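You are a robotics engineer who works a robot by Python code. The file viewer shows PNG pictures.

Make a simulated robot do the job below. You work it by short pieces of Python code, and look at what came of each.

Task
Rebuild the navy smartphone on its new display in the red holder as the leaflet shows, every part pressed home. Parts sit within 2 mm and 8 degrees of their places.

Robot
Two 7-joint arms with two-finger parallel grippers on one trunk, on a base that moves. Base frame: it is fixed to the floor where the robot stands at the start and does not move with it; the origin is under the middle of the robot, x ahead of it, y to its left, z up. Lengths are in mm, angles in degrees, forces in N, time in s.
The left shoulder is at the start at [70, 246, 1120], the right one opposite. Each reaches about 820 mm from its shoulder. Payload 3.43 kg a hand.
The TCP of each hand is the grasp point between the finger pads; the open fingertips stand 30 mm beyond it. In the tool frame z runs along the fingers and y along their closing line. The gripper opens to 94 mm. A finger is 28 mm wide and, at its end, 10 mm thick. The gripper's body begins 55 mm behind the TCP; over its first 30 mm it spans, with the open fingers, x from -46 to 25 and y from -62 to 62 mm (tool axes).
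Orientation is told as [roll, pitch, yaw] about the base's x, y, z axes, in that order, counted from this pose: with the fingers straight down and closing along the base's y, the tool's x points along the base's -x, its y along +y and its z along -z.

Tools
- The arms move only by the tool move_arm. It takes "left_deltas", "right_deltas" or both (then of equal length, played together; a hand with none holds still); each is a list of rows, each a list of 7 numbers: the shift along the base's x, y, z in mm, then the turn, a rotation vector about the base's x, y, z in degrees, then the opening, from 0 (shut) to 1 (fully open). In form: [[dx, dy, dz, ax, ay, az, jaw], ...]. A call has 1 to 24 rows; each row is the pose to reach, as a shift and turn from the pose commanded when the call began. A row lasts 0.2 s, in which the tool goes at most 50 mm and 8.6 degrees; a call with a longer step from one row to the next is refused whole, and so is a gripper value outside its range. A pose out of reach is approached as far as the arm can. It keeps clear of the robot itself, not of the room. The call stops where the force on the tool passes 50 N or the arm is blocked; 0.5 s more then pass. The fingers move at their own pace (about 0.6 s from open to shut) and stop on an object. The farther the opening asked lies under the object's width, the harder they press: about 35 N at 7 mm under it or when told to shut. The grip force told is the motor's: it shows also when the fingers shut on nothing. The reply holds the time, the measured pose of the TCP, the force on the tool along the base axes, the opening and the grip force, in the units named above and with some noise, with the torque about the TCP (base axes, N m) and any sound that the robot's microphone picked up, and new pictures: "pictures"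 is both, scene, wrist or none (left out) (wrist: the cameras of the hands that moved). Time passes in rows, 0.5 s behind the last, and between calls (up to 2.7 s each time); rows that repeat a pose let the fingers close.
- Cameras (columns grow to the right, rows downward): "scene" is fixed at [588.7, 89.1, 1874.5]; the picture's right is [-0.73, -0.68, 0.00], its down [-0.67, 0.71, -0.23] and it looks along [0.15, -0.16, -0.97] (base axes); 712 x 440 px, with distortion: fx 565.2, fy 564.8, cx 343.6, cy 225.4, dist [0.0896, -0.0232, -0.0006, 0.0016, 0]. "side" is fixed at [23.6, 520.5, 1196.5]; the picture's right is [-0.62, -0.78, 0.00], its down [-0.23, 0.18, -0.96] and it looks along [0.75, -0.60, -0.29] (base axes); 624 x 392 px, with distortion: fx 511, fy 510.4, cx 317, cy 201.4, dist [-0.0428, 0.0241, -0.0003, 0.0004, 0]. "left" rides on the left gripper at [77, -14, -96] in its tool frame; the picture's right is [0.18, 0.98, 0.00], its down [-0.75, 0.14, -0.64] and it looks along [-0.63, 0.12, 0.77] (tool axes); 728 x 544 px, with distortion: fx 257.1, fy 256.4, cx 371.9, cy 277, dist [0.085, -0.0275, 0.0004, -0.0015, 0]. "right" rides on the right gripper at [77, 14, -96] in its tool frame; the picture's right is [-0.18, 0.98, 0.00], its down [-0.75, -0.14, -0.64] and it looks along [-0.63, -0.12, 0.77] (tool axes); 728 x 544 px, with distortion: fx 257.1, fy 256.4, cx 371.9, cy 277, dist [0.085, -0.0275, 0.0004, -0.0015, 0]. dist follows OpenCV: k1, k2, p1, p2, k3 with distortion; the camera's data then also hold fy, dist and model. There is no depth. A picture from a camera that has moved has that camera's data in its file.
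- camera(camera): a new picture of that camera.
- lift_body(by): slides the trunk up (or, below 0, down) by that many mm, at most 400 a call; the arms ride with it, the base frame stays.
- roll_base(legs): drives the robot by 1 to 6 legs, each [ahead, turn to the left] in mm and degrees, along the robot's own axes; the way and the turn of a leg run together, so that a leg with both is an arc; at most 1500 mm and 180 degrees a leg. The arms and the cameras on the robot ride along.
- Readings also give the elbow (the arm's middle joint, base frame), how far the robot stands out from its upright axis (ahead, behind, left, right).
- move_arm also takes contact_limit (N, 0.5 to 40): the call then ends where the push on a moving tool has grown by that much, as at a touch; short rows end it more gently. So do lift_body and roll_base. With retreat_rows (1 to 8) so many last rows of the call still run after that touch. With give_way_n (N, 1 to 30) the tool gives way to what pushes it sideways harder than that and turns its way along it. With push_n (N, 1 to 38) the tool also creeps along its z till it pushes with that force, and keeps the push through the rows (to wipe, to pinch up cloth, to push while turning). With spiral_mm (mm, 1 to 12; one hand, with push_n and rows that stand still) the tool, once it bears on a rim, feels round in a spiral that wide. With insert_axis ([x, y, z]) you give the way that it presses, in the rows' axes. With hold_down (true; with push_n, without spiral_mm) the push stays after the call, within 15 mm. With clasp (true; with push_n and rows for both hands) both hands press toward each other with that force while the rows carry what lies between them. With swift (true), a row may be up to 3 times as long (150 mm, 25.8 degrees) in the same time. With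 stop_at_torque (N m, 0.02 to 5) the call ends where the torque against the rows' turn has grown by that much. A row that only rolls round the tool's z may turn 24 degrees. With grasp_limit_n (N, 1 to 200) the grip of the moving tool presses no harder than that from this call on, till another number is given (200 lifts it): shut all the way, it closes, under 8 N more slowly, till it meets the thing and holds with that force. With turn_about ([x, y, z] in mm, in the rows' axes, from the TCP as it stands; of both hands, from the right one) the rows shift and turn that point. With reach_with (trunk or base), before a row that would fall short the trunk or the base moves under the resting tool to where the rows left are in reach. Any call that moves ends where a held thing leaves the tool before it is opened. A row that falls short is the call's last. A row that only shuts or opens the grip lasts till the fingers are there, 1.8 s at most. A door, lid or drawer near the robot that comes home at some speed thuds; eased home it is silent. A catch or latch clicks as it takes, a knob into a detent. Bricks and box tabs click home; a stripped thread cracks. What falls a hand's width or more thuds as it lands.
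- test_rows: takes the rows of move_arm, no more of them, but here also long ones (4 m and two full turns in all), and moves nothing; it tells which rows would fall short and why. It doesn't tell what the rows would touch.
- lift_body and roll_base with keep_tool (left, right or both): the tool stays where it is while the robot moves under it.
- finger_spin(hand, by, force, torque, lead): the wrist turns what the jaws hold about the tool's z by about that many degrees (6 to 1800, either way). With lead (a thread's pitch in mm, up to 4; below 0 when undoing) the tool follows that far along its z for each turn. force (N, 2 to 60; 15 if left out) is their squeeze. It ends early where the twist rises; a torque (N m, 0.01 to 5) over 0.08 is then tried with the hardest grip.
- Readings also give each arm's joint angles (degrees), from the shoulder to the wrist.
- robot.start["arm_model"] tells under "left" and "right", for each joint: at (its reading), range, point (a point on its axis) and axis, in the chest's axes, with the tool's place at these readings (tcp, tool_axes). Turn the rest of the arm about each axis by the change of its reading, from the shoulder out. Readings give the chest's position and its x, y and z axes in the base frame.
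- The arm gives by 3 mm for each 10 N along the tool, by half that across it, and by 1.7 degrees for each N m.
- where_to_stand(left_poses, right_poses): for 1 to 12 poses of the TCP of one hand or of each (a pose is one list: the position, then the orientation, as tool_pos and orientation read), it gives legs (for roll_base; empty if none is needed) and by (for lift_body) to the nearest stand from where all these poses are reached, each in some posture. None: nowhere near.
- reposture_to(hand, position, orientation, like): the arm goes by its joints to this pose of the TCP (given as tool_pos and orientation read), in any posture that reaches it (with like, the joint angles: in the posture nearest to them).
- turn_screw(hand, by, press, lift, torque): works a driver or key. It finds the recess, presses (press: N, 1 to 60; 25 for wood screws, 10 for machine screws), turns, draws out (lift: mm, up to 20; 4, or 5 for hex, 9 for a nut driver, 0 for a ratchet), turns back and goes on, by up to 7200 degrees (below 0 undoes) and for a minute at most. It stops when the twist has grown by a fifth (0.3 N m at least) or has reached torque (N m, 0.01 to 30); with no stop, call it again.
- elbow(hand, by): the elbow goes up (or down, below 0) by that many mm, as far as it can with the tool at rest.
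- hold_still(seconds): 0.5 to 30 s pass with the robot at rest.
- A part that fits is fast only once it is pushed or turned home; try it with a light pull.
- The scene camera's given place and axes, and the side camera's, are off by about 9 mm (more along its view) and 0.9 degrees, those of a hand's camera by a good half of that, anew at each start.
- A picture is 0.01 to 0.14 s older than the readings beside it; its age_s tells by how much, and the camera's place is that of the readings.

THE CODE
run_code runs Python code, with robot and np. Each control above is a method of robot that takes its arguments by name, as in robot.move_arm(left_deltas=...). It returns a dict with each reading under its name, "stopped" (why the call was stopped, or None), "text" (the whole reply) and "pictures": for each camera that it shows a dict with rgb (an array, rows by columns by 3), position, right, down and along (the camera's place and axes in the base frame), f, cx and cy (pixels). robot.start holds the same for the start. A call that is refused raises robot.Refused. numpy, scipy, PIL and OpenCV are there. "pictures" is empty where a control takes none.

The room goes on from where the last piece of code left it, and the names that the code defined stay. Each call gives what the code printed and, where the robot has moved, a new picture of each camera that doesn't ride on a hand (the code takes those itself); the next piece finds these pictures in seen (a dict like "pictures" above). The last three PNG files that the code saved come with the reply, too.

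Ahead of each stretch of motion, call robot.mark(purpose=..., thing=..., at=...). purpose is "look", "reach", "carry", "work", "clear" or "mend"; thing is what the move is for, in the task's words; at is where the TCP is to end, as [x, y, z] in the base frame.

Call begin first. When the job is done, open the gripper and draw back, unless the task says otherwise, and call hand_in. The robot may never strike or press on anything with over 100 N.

Request:
begin()

```text
The code runs in /workdir/runs/start0.
time_s: 0.0
left_tool_pos: [537.5, 176.1, 1080.7]
left_orientation: [0.1, -0.1, 0.0]
left_contact_force: [0.3, 0.1, 0.1]
left_ft_torque: [-0.04, -0.01, 0.0]
left_opening: 93.8
left_grip_force: 0.2
left_joint angles: [154.1, -0.2, 11.1, 86.7, 17.9, -80.3, 34.9]
left_elbow: [221.9, 241.1, 1368.9]
right_tool_pos: [486.6, -339.3, 1040.6]
right_orientation: [0.0, 0.0, 0.0]
right_contact_force: [0.7, 0.3, 0.3]
right_ft_torque: [-0.01, 0.01, -0.01]
right_opening: 94.3
right_grip_force: 0.0
right_joint angles: [161.0, 6.7, -10.1, 101.8, 15.3, -68.5, 8.8]
right_elbow: [190.6, -284.6, 1381.1]
trunk travel left (down, up): [-700.0, 140.0]
robot x, y, heading: [2.6, 4.0, -0.3]
stands out: [596.0, 272.0, 309.0, 401.0]
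chest position: [1.2, 0.4, 1118.9]
chest axes: [[1.0, 0.0, -0.0001], [0.0, 1.0, 0.0001], [0.0001, -0.0001, 1.0]]
at 0 s; pictures: scene, side
```

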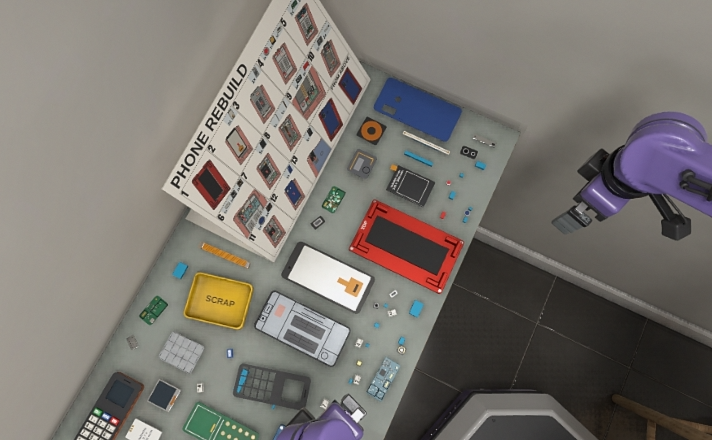

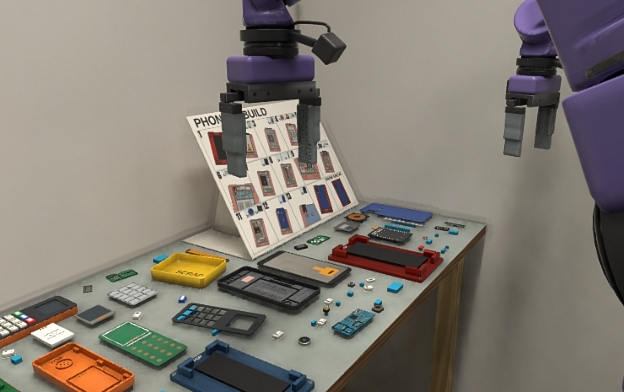

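```python
import numpy as np, cv2, os
from PIL import Image
print(robot.start.keys())
for k,v in robot.start.items():
    if k not in('pictures',): print(k, v if k!='text' else '')
P=robot.start['pictures']
for k,v in P.items(): print(k,{a:b for a,b in v.items() if a!='rgb'})
def save(name,rgb,scale=1,box=None):
    im=Image.fromarray(rgb)
    if box: im=im.crop(box)
    if scale!=1: im=im.resize((int(im.width*scale),int(im.height*scale)),Image.LANCZOS)
    im.save(name)
save('scene.png',P['scene']['rgb'],3,(40,0,540,440))
l=robot.camera(camera='left'); r=robot.camera(camera='right')
print(l['text'])
save('l.png',l['pictures']['left']['rgb'],2)
save('r.png',r['pictures']['right']['rgb'],2)
```

```text
dict_keys(['stopped', 'text', 'time_s', 'left_tool_pos', 'left_orientation', 'left_contact_force', 'left_ft_torque', 'left_opening', 'left_grip_force', 'left_joint angles', 'left_elbow', 'right_tool_pos', 'right_orientation', 'right_contact_force', 'right_ft_torque', 'right_opening', 'right_grip_force', 'right_joint angles', 'right_elbow', 'trunk travel left (down, up)', 'robot x, y, heading', 'stands out', 'chest position', 'chest axes', 'pictures', 'arm_model'])
stopped None
text 
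time_s 0.0
left_tool_pos [537.5, 176.1, 1080.7]
left_orientation [0.1, -0.1, 0.0]
left_contact_force [0.3, 0.1, 0.1]
left_ft_torque [-0.04, -0.01, 0.0]
left_opening 93.8
left_grip_force 0.2
left_joint angles [154.1, -0.2, 11.1, 86.7, 17.9, -80.3, 34.9]
left_elbow [221.9, 241.1, 1368.9]
right_tool_pos [486.6, -339.3, 1040.6]
right_orientation [0.0, 0.0, 0.0]
right_contact_force [0.7, 0.3, 0.3]
right_ft_torque [-0.01, 0.01, -0.01]
right_opening 94.3
right_grip_force 0.0
right_joint angles [161.0, 6.7, -10.1, 101.8, 15.3, -68.5, 8.8]
right_elbow [190.6, -284.6, 1381.1]
trunk travel left (down, up) [-700.0, 140.0]
robot x, y, heading [2.6, 4.0, -0.3]
stands out [596.0, 272.0, 309.0, 401.0]
chest position [1.2, 0.4, 1118.9]
chest axes [[1.0, 0.0, -0.0001], [0.0, 1.0, 0.0001], [0.0001, -0.0001, 1.0]]
arm_model {'left': {'at': [154.14, -0.24, 11.07, 86.67, 17.94, -80.35, 34.85], 'range': [[-66.0, 170.0], [-23.0, 147.0], [-147.0, 147.0], [2.0, 144.0], [-164.0, 164.0], [-164.0, 164.0], [-172.0, 172.0]], 'point': [[69.8, 177.1, 0.1], [69.8, 246.3, 0.1], [107.7, 246.0, 78.2], [222.3, 239.5, 247.9], [330.7, 219.1, 235.1], [536.9, 175.5, 149.7], [536.9, 175.5, 94.7]], 'axis': [[0.0, -1.0, 0.0001], [-0.8999, 0.0, 0.436], [-0.436, 0.0041, -0.8999], [0.1746, 0.9814, -0.0801], [-0.9067, 0.192, 0.3756], [-0.4949, -0.7106, 0.5001], [-0.0003, 0.0001, 1.0]], 'slides': [False, False, False, False, False, False, False], 'tcp': [537.0, 175.4, -40.3], 'tool_axes': [[-1.0, -0.0001, -0.0003], [-0.0001, 1.0, -0.0001], [0.0003, -0.0001, -1.0]]}, 'right': {'at': [160.96, 6.73, -10.14, 101.78, 15.33, -68.49, 8.84], 'range': [[-66.0, 170.0], [-23.0, 147.0], [-147.0, 147.0], [2.0, 144.0], [-164.0, 164.0], [-164.0, 164.0], [-172.0, 172.0]], 'point': [[69.8, -177.0, 0.1], [69.8, -246.2, 0.1], [98.0, -256.4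, 81.6], [191.0, -285.3, 261.8], [295.7, -305.5, 230.8], [486.4, -339.1, 111.4], [486.4, -339.1, 56.4]], 'axis': [[0.0, -1.0, 0.0001], [0.9454, 0.0, -0.326], [0.3238, -0.1171, 0.9389], [0.2041, 0.9776, 0.0516], [0.8382, -0.1473, -0.525], [0.133, -0.8557, -0.5002], [0.0001, 0.0, -1.0]], 'slides': [False, False, False, False, False, False, False], 'tcp': [486.4, -339.1, -78.6], 'tool_axes': [[-1.0, 0.0, -0.0001], [0.0, 1.0, 0.0], [0.0001, 0.0, -1.0]]}}
scene {'position': array([ 588.7,   89.1, 1874.5]), 'right': array([-0.7295, -0.684 ,  0.    ]), 'down': array([-0.6664,  0.7106, -0.2257]), 'along': array([ 0.1544, -0.1647, -0.9742]), 'f': 565.2, 'cx': 343.6, 'cy': 225.4, 'fy': 564.8, 'dist': array([ 0.0896, -0.0232, -0.0006,  0.0016,  0.    ]), 'model': 'radial', 'age_s': 0.043}
right {'position': array([ 410.8, -324. , 1137.1]), 'right': array([ 1.845e-01,  9.828e-01, -6.000e-04]), 'down': array([ 0.7542, -0.1411,  0.6413]), 'along': array([ 0.6302, -0.1188, -0.7672]), 'f': 257.1, 'cx': 371.9, 'cy': 277.0, 'fy': 256.4, 'dist': array([ 0.085 , -0.0275,  0.0004, -0.0015,  0.    ]), 'model': 'radial', 'age_s': 0.045}
left {'position': array([ 460.3,  160.1, 1176.7]), 'right': array([-1.837e-01,  9.830e-01, -1.000e-04]), 'down': array([0.7532, 0.1408, 0.6426]), 'along': array([ 0.6316,  0.1179, -0.7662]), 'f': 257.1, 'cx': 371.9, 'cy': 277.0, 'fy': 256.4, 'dist': array([ 0.085 , -0.0275,  0.0004, -0.0015,  0.    ]), 'model': 'radial', 'age_s': 0.042}
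side {'position': array([  23.6,  520.5, 1196.5]), 'right': array([-0.6248, -0.7808,  0.    ]), 'down': array([-0.2283,  0.1827, -0.9563]), 'along': array([ 0.7467, -0.5974, -0.2924]), 'f': 511.0, 'cx': 317.0, 'cy': 201.4, 'fy': 510.4, 'dist': array([-0.0428,  0.0241, -0.0003,  0.0004,  0.    ]), 'model': 'radial', 'age_s': 0.045}
taken
at 0 s; pictures: scene.png, l.png, r.png
```

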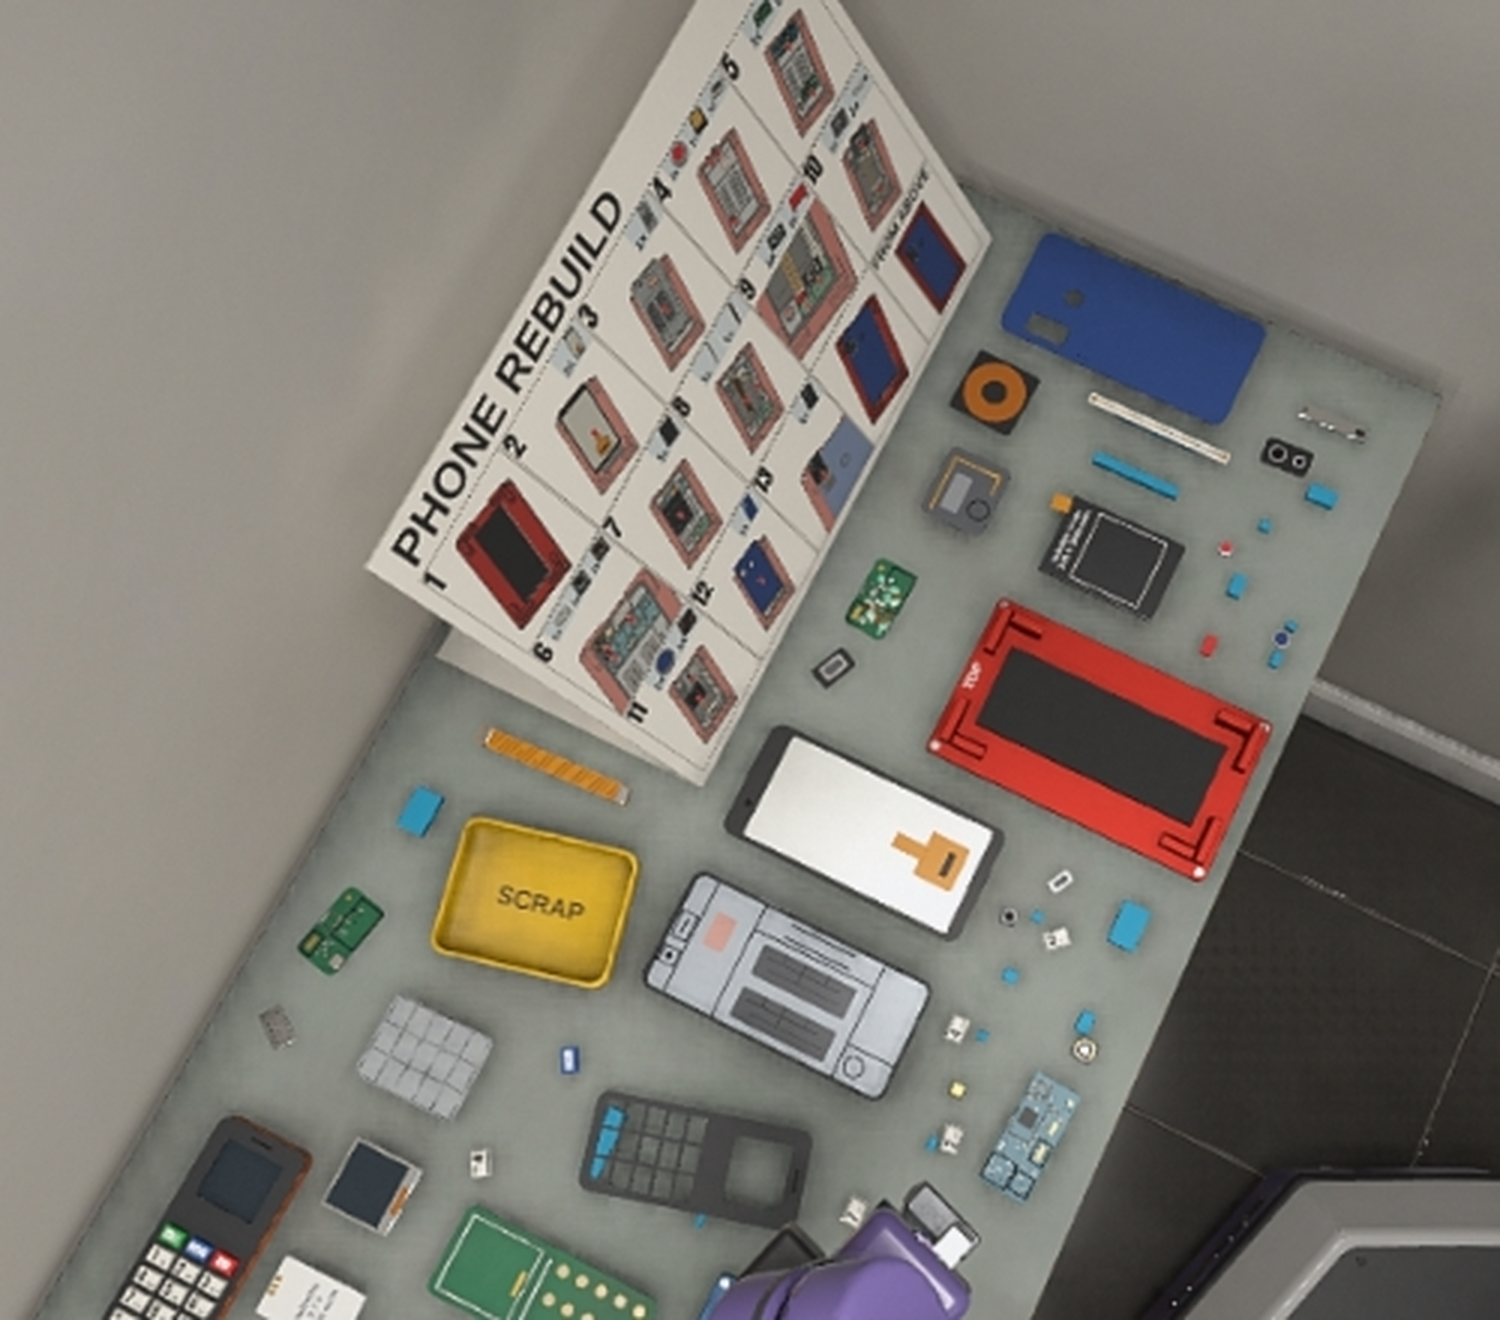

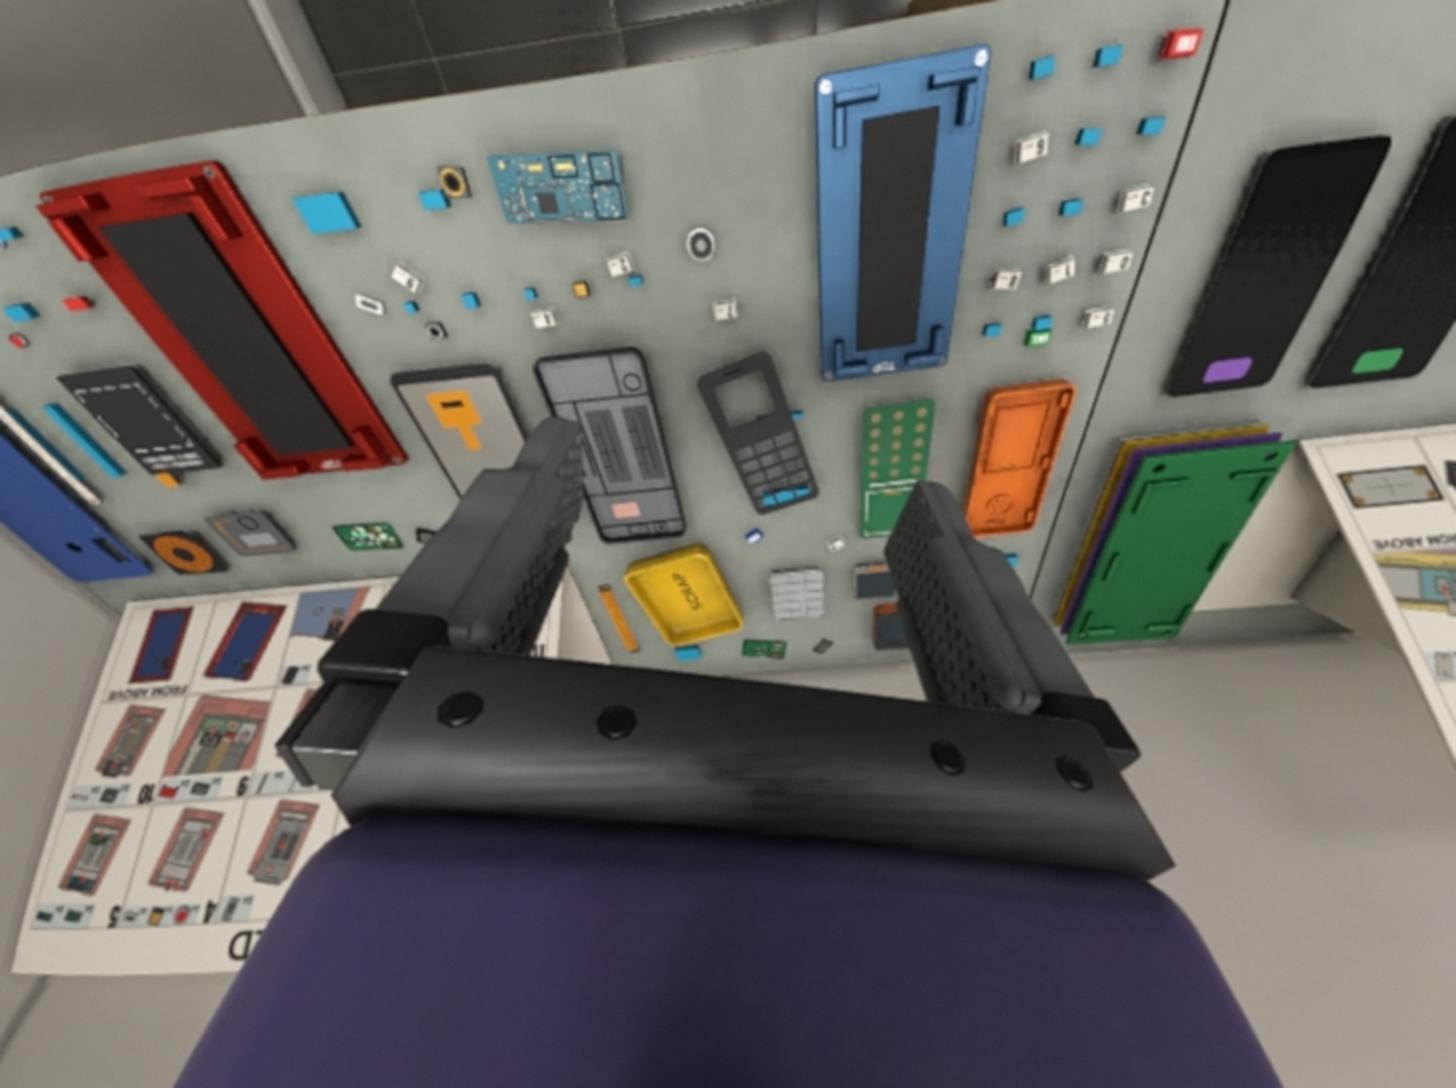

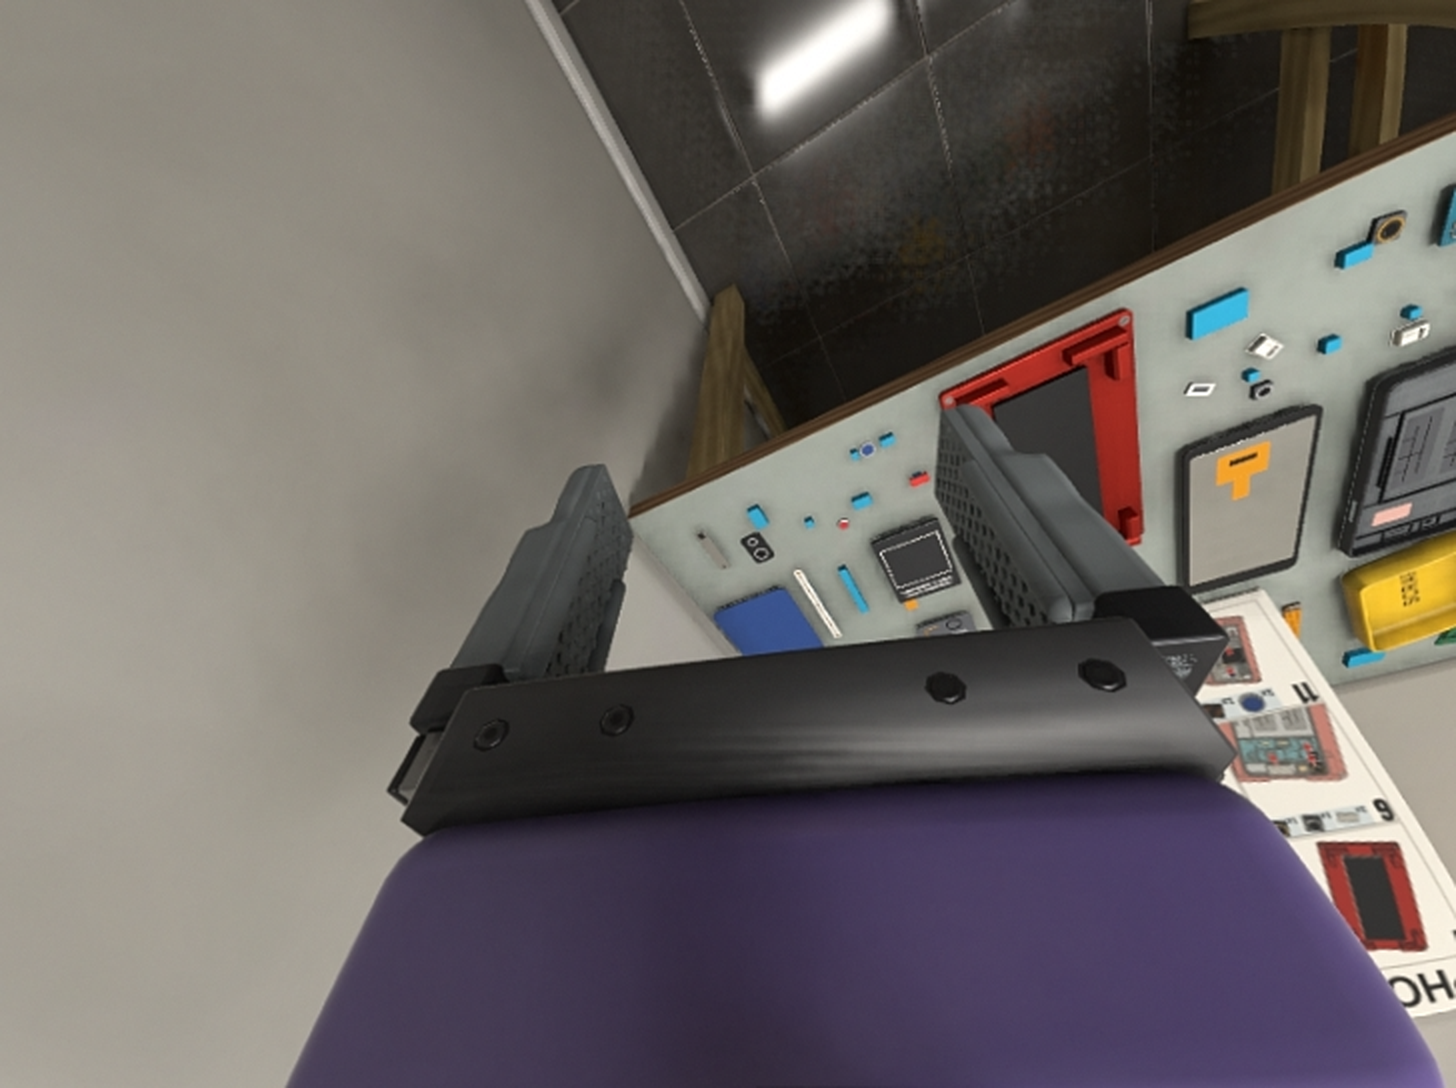

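```python
from scipy.spatial.transform import Rotation as Rot
from scipy.optimize import least_squares
def Kof(c): return np.array([[c['f'],0,c['cx']],[0,c['fy'],c['cy']],[0,0,1.]])
def Rof(c):
    M=np.array([c['right'],c['down'],c['along']],float)
    u,s,vt=np.linalg.svd(M); return u@vt
def proj(c,X):
    X=np.atleast_2d(np.array(X,float)); p=(X-c['position'])@Rof(c).T
    x=p[:,0]/p[:,2]; y=p[:,1]/p[:,2]; k1,k2,p1,p2,k3=c['dist']; r2=x*x+y*y
    f=1+k1*r2+k2*r2*r2+k3*r2**3
    xd=x*f+2*p1*x*y+p2*(r2+2*x*x); yd=y*f+p1*(r2+2*y*y)+2*p2*x*y
    u=np.stack([c['f']*xd+c['cx'],c['fy']*yd+c['cy']],1)
    u[(p[:,2]<=1)|(r2>3.6)]=-1e4
    return u
def ray(c,uv):
    uv=np.atleast_2d(np.array(uv,float))
    n=cv2.undistortPointsIter(uv[:,None,:],Kof(c),np.array(c['dist']),None,None,(3,100,1e-9))[:,0] if hasattr(cv2,'undistortPointsIter') else cv2.undistortPoints(uv[:,None,:],Kof(c),np.array(c['dist']))[:,0]
    d=np.c_[n,np.ones(len(n))]@Rof(c); return d/np.linalg.norm(d,axis=1)[:,None]
def onz(c,uv,z):
    d=ray(c,uv); t=(z-c['position'][2])/d[:,2]; return c['position']+d*t[:,None]
def tri(obs):
    A=np.zeros((3,3));b=np.zeros(3)
    for c,uv in obs:
        d=ray(c,uv)[0]; M=np.eye(3)-np.outer(d,d); A+=M; b+=M@c['position']
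    X=np.linalg.solve(A,b); return X,[np.round(proj(c,X)[0]-uv,1) for c,uv in obs]
def avgcam(name,n=6):
    ps=[robot.camera(camera=name)['pictures'][name] for _ in range(n)]
    c=dict(ps[0]); c['rgb']=np.clip(np.mean([p['rgb'].astype(float) for p in ps],0)+.5,0,255).astype(np.uint8)
    for k in('position','right','down','along'): c[k]=np.mean([p[k] for p in ps],0)
    return c
S0=avgcam('scene');D0=avgcam('side');L0=avgcam('left');R0=avgcam('right')
print(robot.camera(camera='scene')['text'])
np.set_printoptions(precision=2,suppress=True,linewidth=160)
# holder screws
for s,lf,rt in [((40+1199/3,872/3),(210/2,172/2),(1125/2,320/2)),((40+1266/3,728/3),(47/2,199/2),(948/2,400/2))]:
    print(tri([(S0,s),(L0,lf),(R0,rt)]),tri([(L0,lf),(R0,rt)]))
save('side.png',D0['rgb'],4,(160,80,500,330))
save('l.png',L0['rgb'],4,(0,50,360,300))
```

```text
taken
(array([ 543.79, -122.58,  810.17]), [array([-1.4, -1.5]), array([-1.7, -2.6]), array([ 1.5, -1.6])]) (array([ 546.13, -122.82,  808.72]), [array([-0. , -0.2]), array([-0. ,  0.2])])
(array([ 572.87, -219.25,  811.72]), [array([-1.8, -0.9]), array([-3.1, -2.8]), array([ 0.4, -0.8])]) (array([ 575.52, -218.99,  809.66]), [array([ 0. , -0.5]), array([-0. ,  0.4])])
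at 0 s; pictures: side.png, l.png
```

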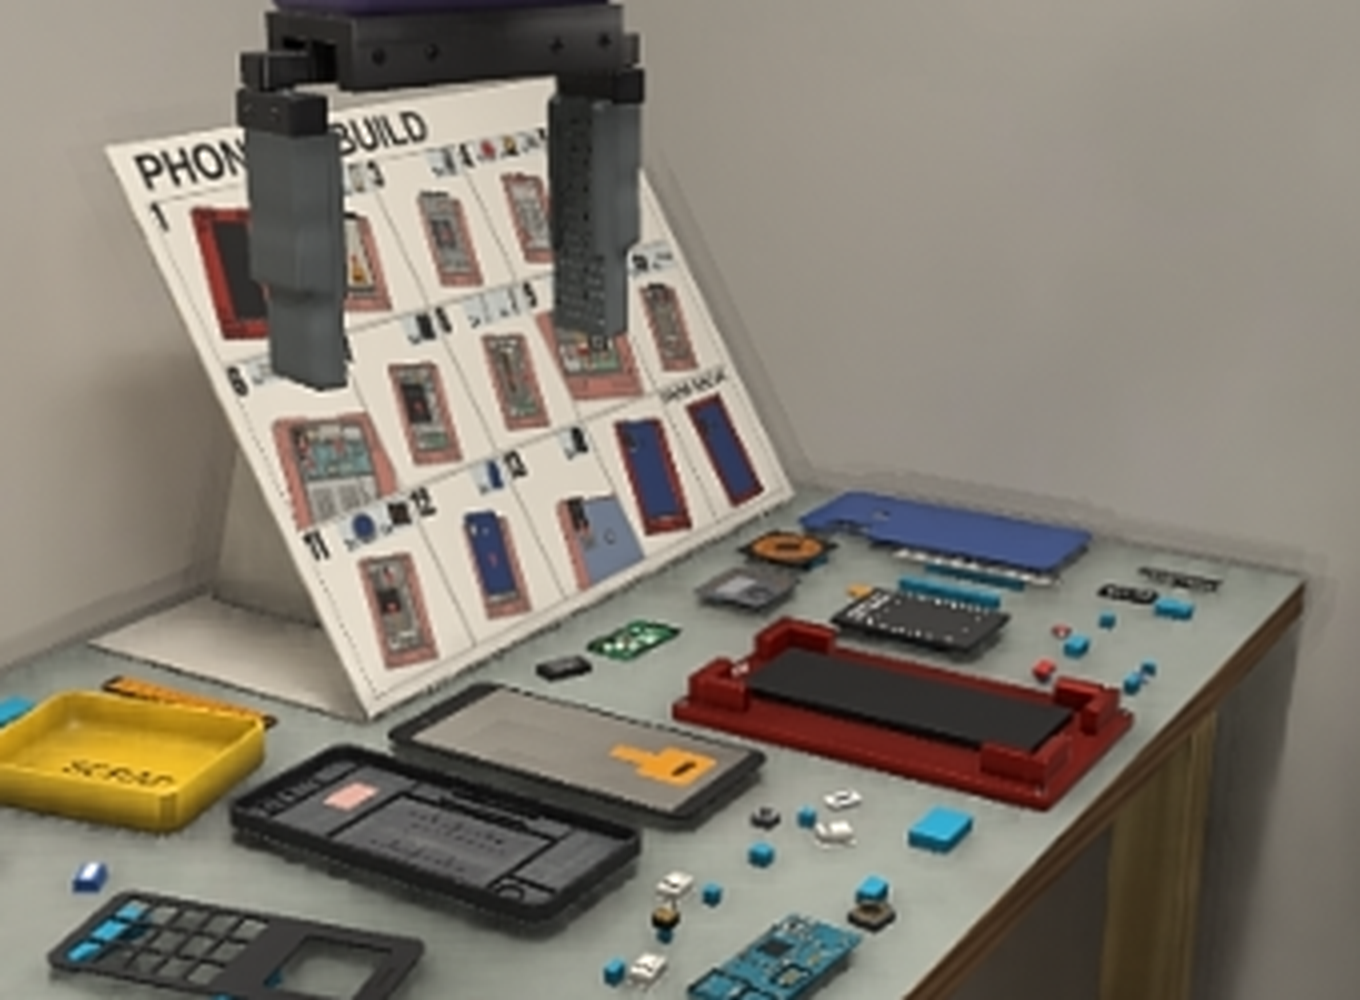

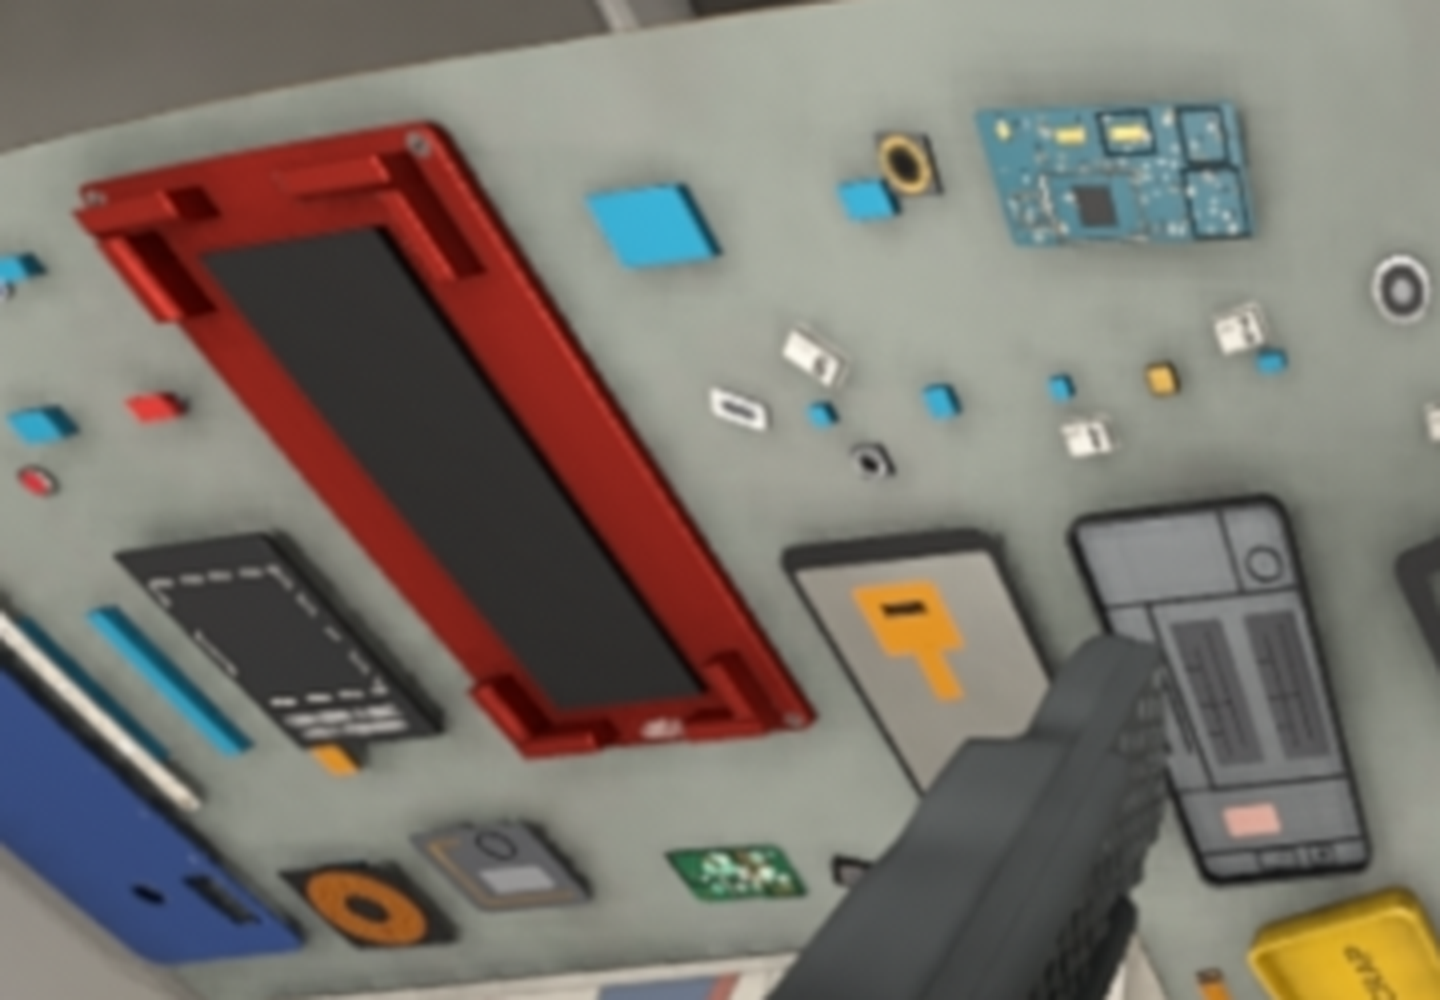

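```python
def rect(c,O,ex,ey,w,h,s,interp=cv2.INTER_CUBIC):
    # image col along ex, row along ey; O = point at the image centre; s px per mm
    W,H=int(w*s),int(h*s); u,v=np.meshgrid((np.arange(W)-W/2+.5)/s,(np.arange(H)-H/2+.5)/s)
    X=np.array(O,float)+u[...,None]*np.array(ex,float)+v[...,None]*np.array(ey,float)
    p=proj(c,X.reshape(-1,3)).reshape(H,W,2).astype(np.float32)
    return cv2.remap(c['rgb'],p[...,0],p[...,1],interp)
def top(c,x,y,z,w,h,s,grid=None):
    # up = +x, left = +y
    im=rect(c,(x,y,z),(0,-1,0),(-1,0,0),w,h,s).copy(); H,W=im.shape[:2]
    if grid:
        for gy in np.arange(np.ceil((y-w/2)/grid)*grid,y+w/2,grid):
            u=int(round(W/2-(gy-y)*s-.5)); cv2.line(im,(u,0),(u,12),(255,255,0),1); cv2.putText(im,'%d'%gy,(u-14,26),0,.42,(255,255,0),1)
            for gx in np.arange(np.ceil((x-h/2)/grid)*grid,x+h/2,grid):
                v=int(round(H/2-(gx-x)*s-.5)); cv2.circle(im,(u,v),1,(255,0,255),-1)
        for gx in np.arange(np.ceil((x-h/2)/grid)*grid,x+h/2,grid):
            v=int(round(H/2-(gx-x)*s-.5)); cv2.line(im,(0,v),(12,v),(255,255,0),1); cv2.putText(im,'%d'%gx,(14,v+4),0,.42,(255,255,0),1)
    return im
save('t.png',top(S0,740,-50,812,800,640,2,50))
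# leaflet corners
def sp(u,v): return (40+u/3,v/3)
def dp(u,v): return (160+u/4,80+v/4)
BL,_=tri([(S0,sp(703,783)),(D0,dp(370,718))]);BR,_=tri([(S0,sp(991,238)),(D0,dp(794,495))]);TL,_=tri([(S0,sp(367,567)),(D0,dp(106,146))])
print(BL,BR,TL,np.linalg.norm(BR-BL),np.linalg.norm(TL-BL))
ex=(BR-BL)/np.linalg.norm(BR-BL); ey=BL-TL; ey-=ex*(ey@ex); ey/=np.linalg.norm(ey)
LC=(BR+TL)/2; LN=np.cross(ey,ex); print(LC,ex,ey,LN)
Lex,Ley=ex,ey
save('leaf.png',rect(S0,LC,ex,ey,400,320,3.5))
```

```text
[808.03  50.62 802.4 ] [ 931.14 -348.5   807.9 ] [ 951.67   97.75 1065.5 ] 417.71226494773805 303.4437263675206
[ 941.41 -125.38  936.7 ] [ 0.29 -0.96  0.01] [-0.47 -0.16 -0.87] [-0.83 -0.25  0.5 ]
at 0 s; pictures: t.png, leaf.png
```

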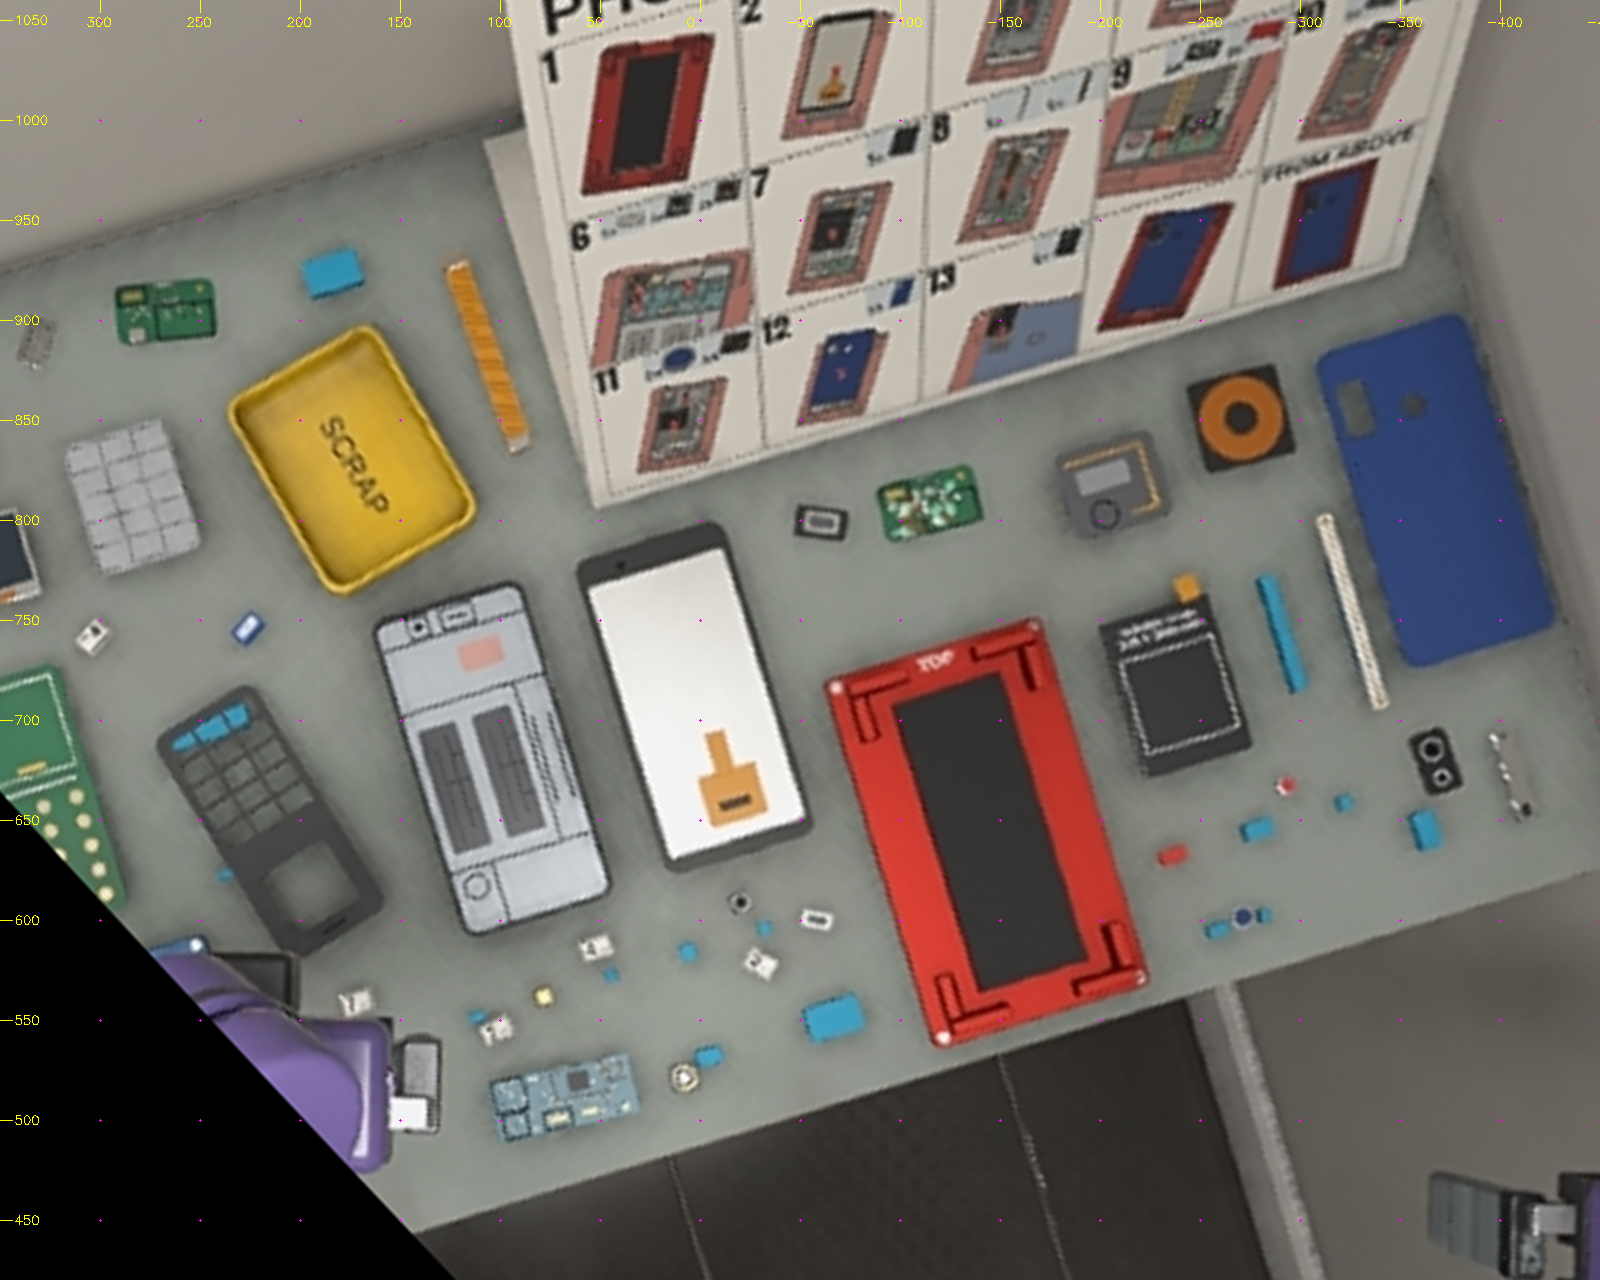

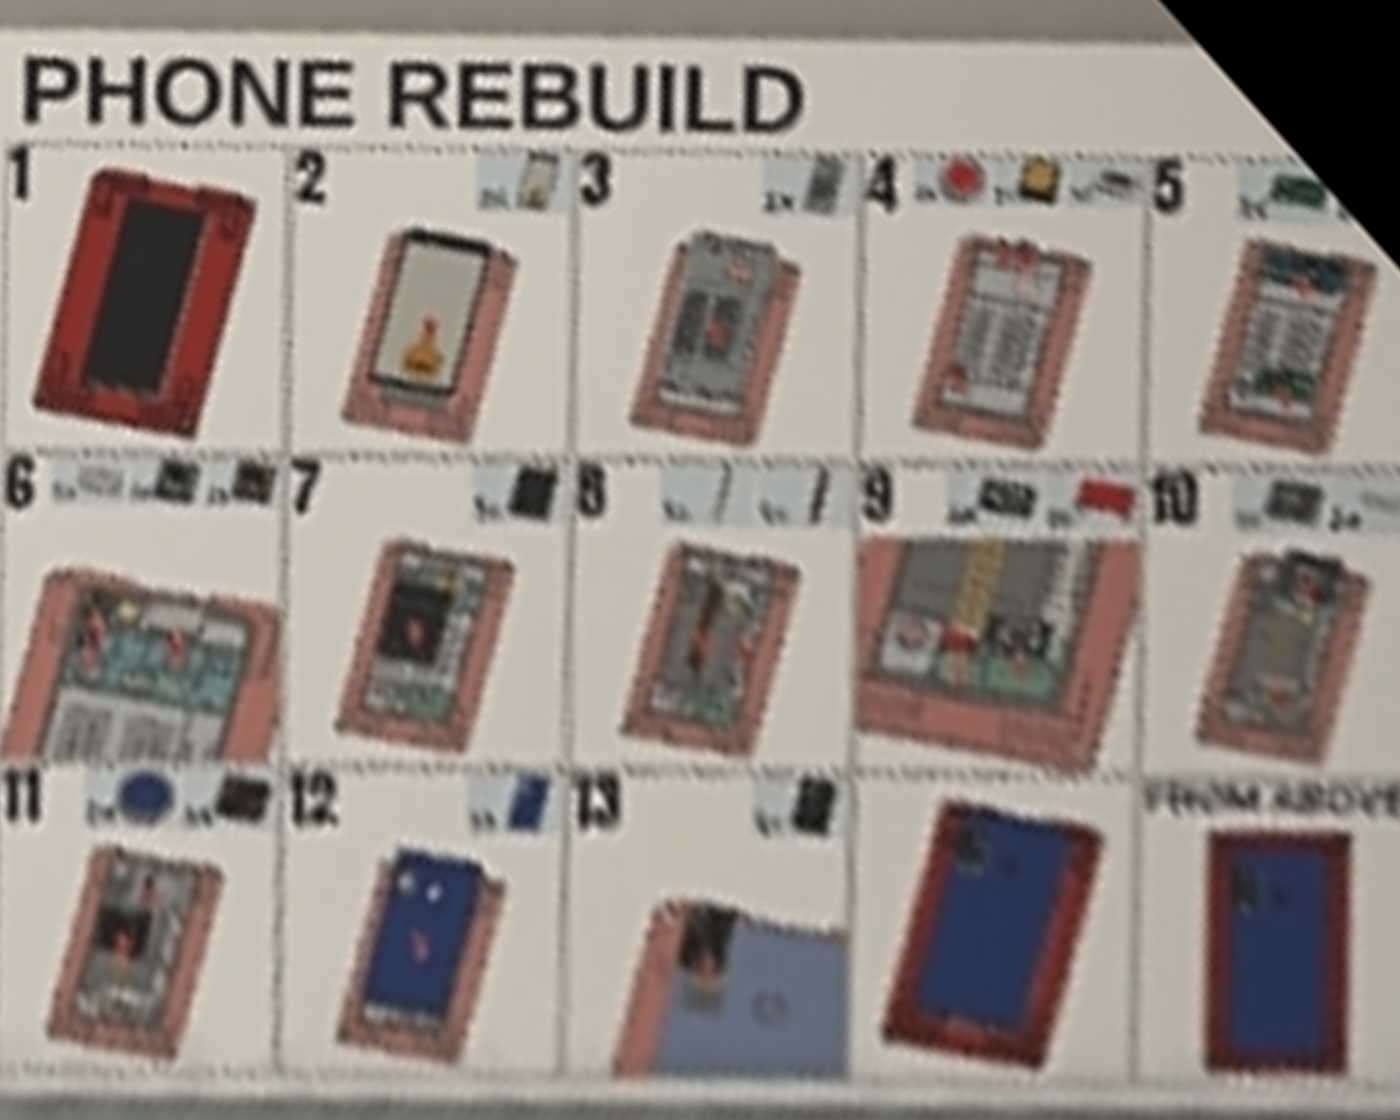

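```python
print('scene floor',onz(S0,[(612,396),(712,420),(478,228),(712,305),(480,232),(476,390),(562,388),(420,438)],0))
for z in (300,450,700,800): print(z,onz(S0,[(612,396),(712,420),(476,390),(562,388),(420,438)],z)[:,:2].ravel())
print('right floor',onz(R0,np.array([(730,290),(1290,35),(1370,30),(1190,10),(700,310),(530,10)])/2,0))
print('left floor',onz(L0,np.array([(930,10),(330,105),(260,10)])/2,0))
print('table corners',onz(S0,[sp(1441,393),sp(1030,1319),sp(962,178),sp(40,1310)],804))
save('t.png',np.hstack([top(S0,350,-100,0,1600,1600,.5,200),top(R0,350,-100,0,1600,1600,.5,200)]))
save('s.png',np.hstack([S0['rgb'][:392],D0['rgb']]),1.3)
```

```text
scene floor [[ -94.35 -400.14    0.  ]
 [-345.43 -549.      0.  ]
 [ 548.14 -531.88    0.  ]
 [-148.88 -839.91    0.  ]
 [ 534.34 -525.83    0.  ]
 [ 216.77 -124.05    0.  ]
 [  28.84 -313.48    0.  ]
 [ 251.52  103.78    0.  ]]
300 [  14.97 -321.84 -195.93 -446.88  276.29  -89.93  118.44 -249.05  305.48  101.43]
450 [  69.63 -282.69 -121.18 -395.82  306.06  -72.88  163.24 -216.84  332.47  100.25]
700 [ 160.72 -217.44    3.4  -310.71  355.66  -44.45  237.91 -163.14  377.44   98.3 ]
800 [ 197.16 -191.34   53.24 -276.67  375.5   -33.08  267.78 -141.67  395.42   97.51]
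right floor [[ 665.67 -400.09    0.  ]
 [ 488.02  503.73    0.  ]
 [ 498.39  627.79    0.  ]
 [ 433.05  344.04    0.  ]
 [ 690.14 -467.56    0.  ]
 [ 252.88 -615.53    0.  ]]
left floor [[ 304.84  422.53    0.  ]
 [ 597.02 -511.57    0.  ]
 [ 496.6  -582.52    0.  ]]
table corners [[ 633.4  -474.49  804.  ]
 [ 441.2   144.06  804.  ]
 [ 974.05 -373.26  804.  ]
 [ 868.94  530.66  804.  ]]
at 0 s; pictures: t.png, s.png
```

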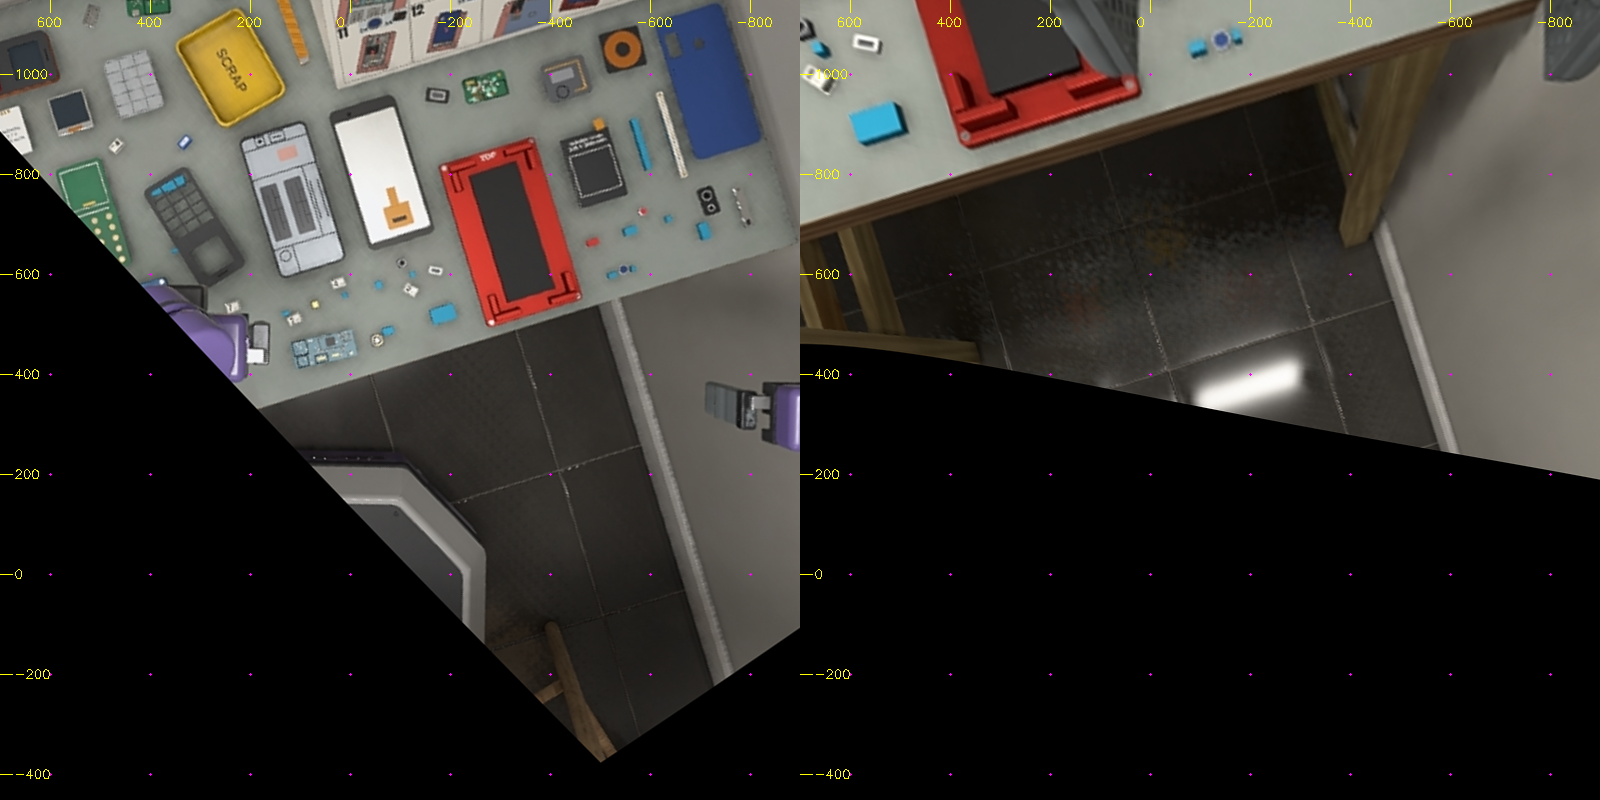

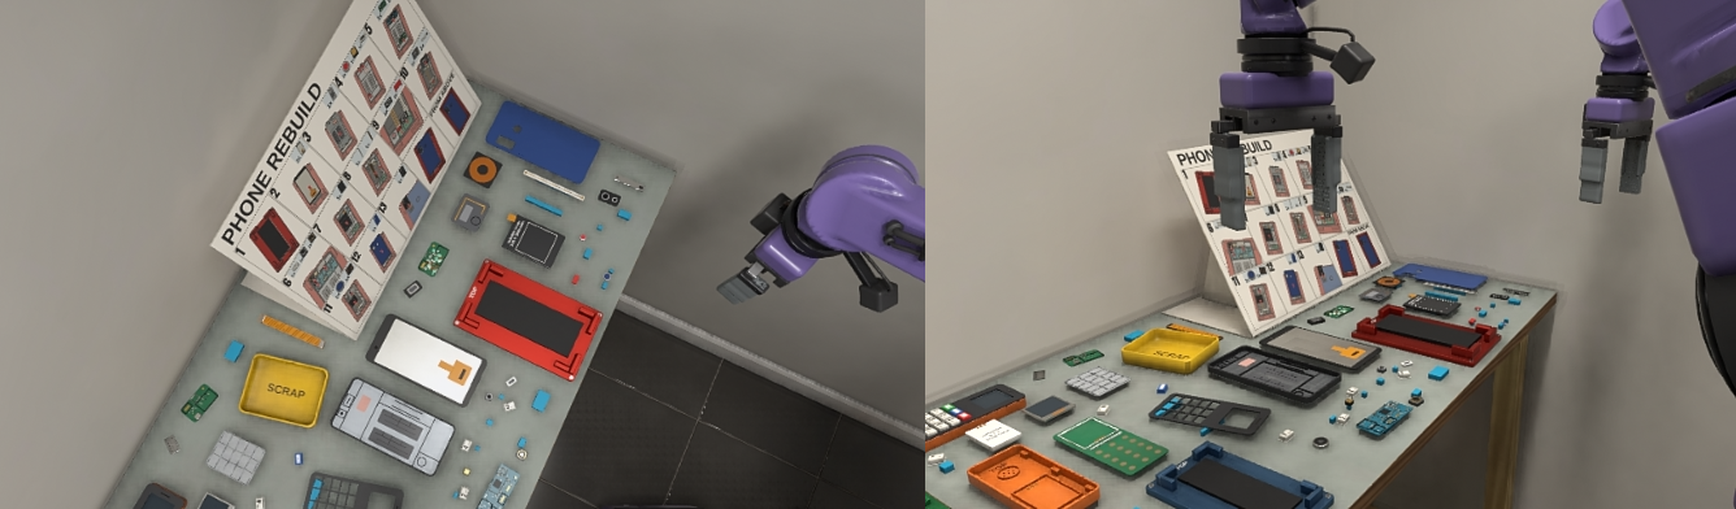

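```python
AM=robot.start['arm_model']
R_DOWN=np.diag([-1.,1,-1])
def ori2R(o): return Rot.from_euler('xyz',o,degrees=True).as_matrix()@R_DOWN
def R2ori(R): return Rot.from_matrix(R@R_DOWN.T).as_euler('xyz',degrees=True)
def fk(hand,q,allp=False):
    m=AM[hand]; R=np.eye(3); t=np.zeros(3); pts=[]
    for i in range(7):
        a=np.array(m['axis'][i]); a/=np.linalg.norm(a); p=np.array(m['point'][i])
        pts.append(R@p+t)
        Ri=Rot.from_rotvec(a*np.radians(q[i]-m['at'][i])).as_matrix()
        t=R@(p-Ri@p)+t; R=R@Ri
    P_=R@np.array(m['tcp'])+t; T=R@np.array(m['tool_axes']).T
    return (P_,T,np.array(pts)) if allp else (P_,T)
def ik(hand,pos,ori,chest,q0=None):
    m=AM[hand]; q0=np.array(m['at'] if q0 is None else q0,float); Rt=ori2R(ori); lo,hi=np.array(m['range']).T
    def f(q):
        p,T=fk(hand,q); return np.r_[p+chest-pos,3*np.degrees(Rot.from_matrix(T@Rt.T).as_rotvec()),.01*(q-q0)]
    s=least_squares(f,np.clip(q0,lo+1,hi-1),bounds=(lo,hi)); return s.x,np.linalg.norm(s.fun[:6])
ch=np.array([250,0,1119.])
for h,p,y in [('left',(882,107,835),17),('left',(510,67,835),17),('left',(510,67,835),-73),('left',(680,105,835),17),('left',(720,-140,850),17),('left',(720,-140,850),-73),('left',(580,-190,850),17),('right',(580,-160,850),17),('right',(580,-160,850),107),('right',(720,-110,850),107),('right',(815,-367,835),17),('right',(852,-270,835),17),('right',(600,-270,835),17),('right',(510,67,835),17)]:
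    q,e=ik(h,np.array(p),(0,0,y),ch); print(h,p,y,np.round(q),round(e,1),np.round(fk(h,q,True)[2][3]+ch))
print(robot.where_to_stand(left_poses=[[882,107,835,0,0,17],[510,67,835,0,0,17],[720,-140,850,0,0,17]],right_poses=[[815,-367,835,0,0,17],[852,-270,835,0,0,17],[580,-160,850,0,0,17]])['text'])
save('h.png',np.hstack([cv2.resize(S0['rgb'][100:270,540:712],None,fx=4,fy=4,interpolation=cv2.INTER_CUBIC),cv2.resize(D0['rgb'][0:170,190:362],None,fx=4,fy=4,interpolation=cv2.INTER_CUBIC)]))
```

```text
left (882, 107, 835) 17 [109. -13.   6.  52.  17. -66.  50.] 0.0 [ 596.  180. 1184.]
left (510, 67, 835) 17 [157. -23.  39. 139.  17. -11.  50.] 0.0 [ 440.  116. 1350.]
left (510, 67, 835) -73 [152. -17.  39. 139. -26. -12.  -0.] 0.0 [ 466.  144. 1349.]
left (680, 105, 835) 17 [141. -18.  14. 112.  19. -30.  37.] 0.0 [ 513.  148. 1313.]
left (720, -140, 850) 17 [112. -23.  45.  64. -21. -68.  98.] 0.0 [ 567.  114. 1197.]
left (720, -140, 850) -73 [112. -23.  45.  64. -21. -68.   8.] 0.0 [ 567.  114. 1197.]
left (580, -190, 850) 17 [110. -23.  63.  81. -44. -71. 129.] 0.0 [ 566.  109. 1192.]
right (580, -160, 850) 17 [153. -10.  16. 137.   8. -16.   2.] 0.0 [ 476. -190. 1358.]
right (580, -160, 850) 107 [147.   6.  20. 137. -45. -23. -38.] 0.0 [ 499. -268. 1348.]
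right (720, -110, 850) 107 [132.   4.  25. 105. -25. -43. -51.] 0.0 [ 553. -253. 1294.]
right (815, -367, 835) 17 [124.  15.  -4.  80.   6. -50. -13.] 0.0 [ 569. -322. 1249.]
right (852, -270, 835) 17 [119.   3.   0.  72.  12. -55.  -4.] 0.0 [ 588. -263. 1232.]
right (600, -270, 835) 17 [147.   4.  -4. 135.  -5. -14. -11.] 0.0 [ 501. -270. 1346.]
right (510, 67, 835) 17 [141. -23.  53. 117. -32. -33.  83.] 0.0 [ 494. -111. 1309.]
legs: [[0.0, -14.0], [309.2, 0.0], [0.0, 14.0]]
by: 100.0
at 0 s; pictures: scene, side, h.png
```

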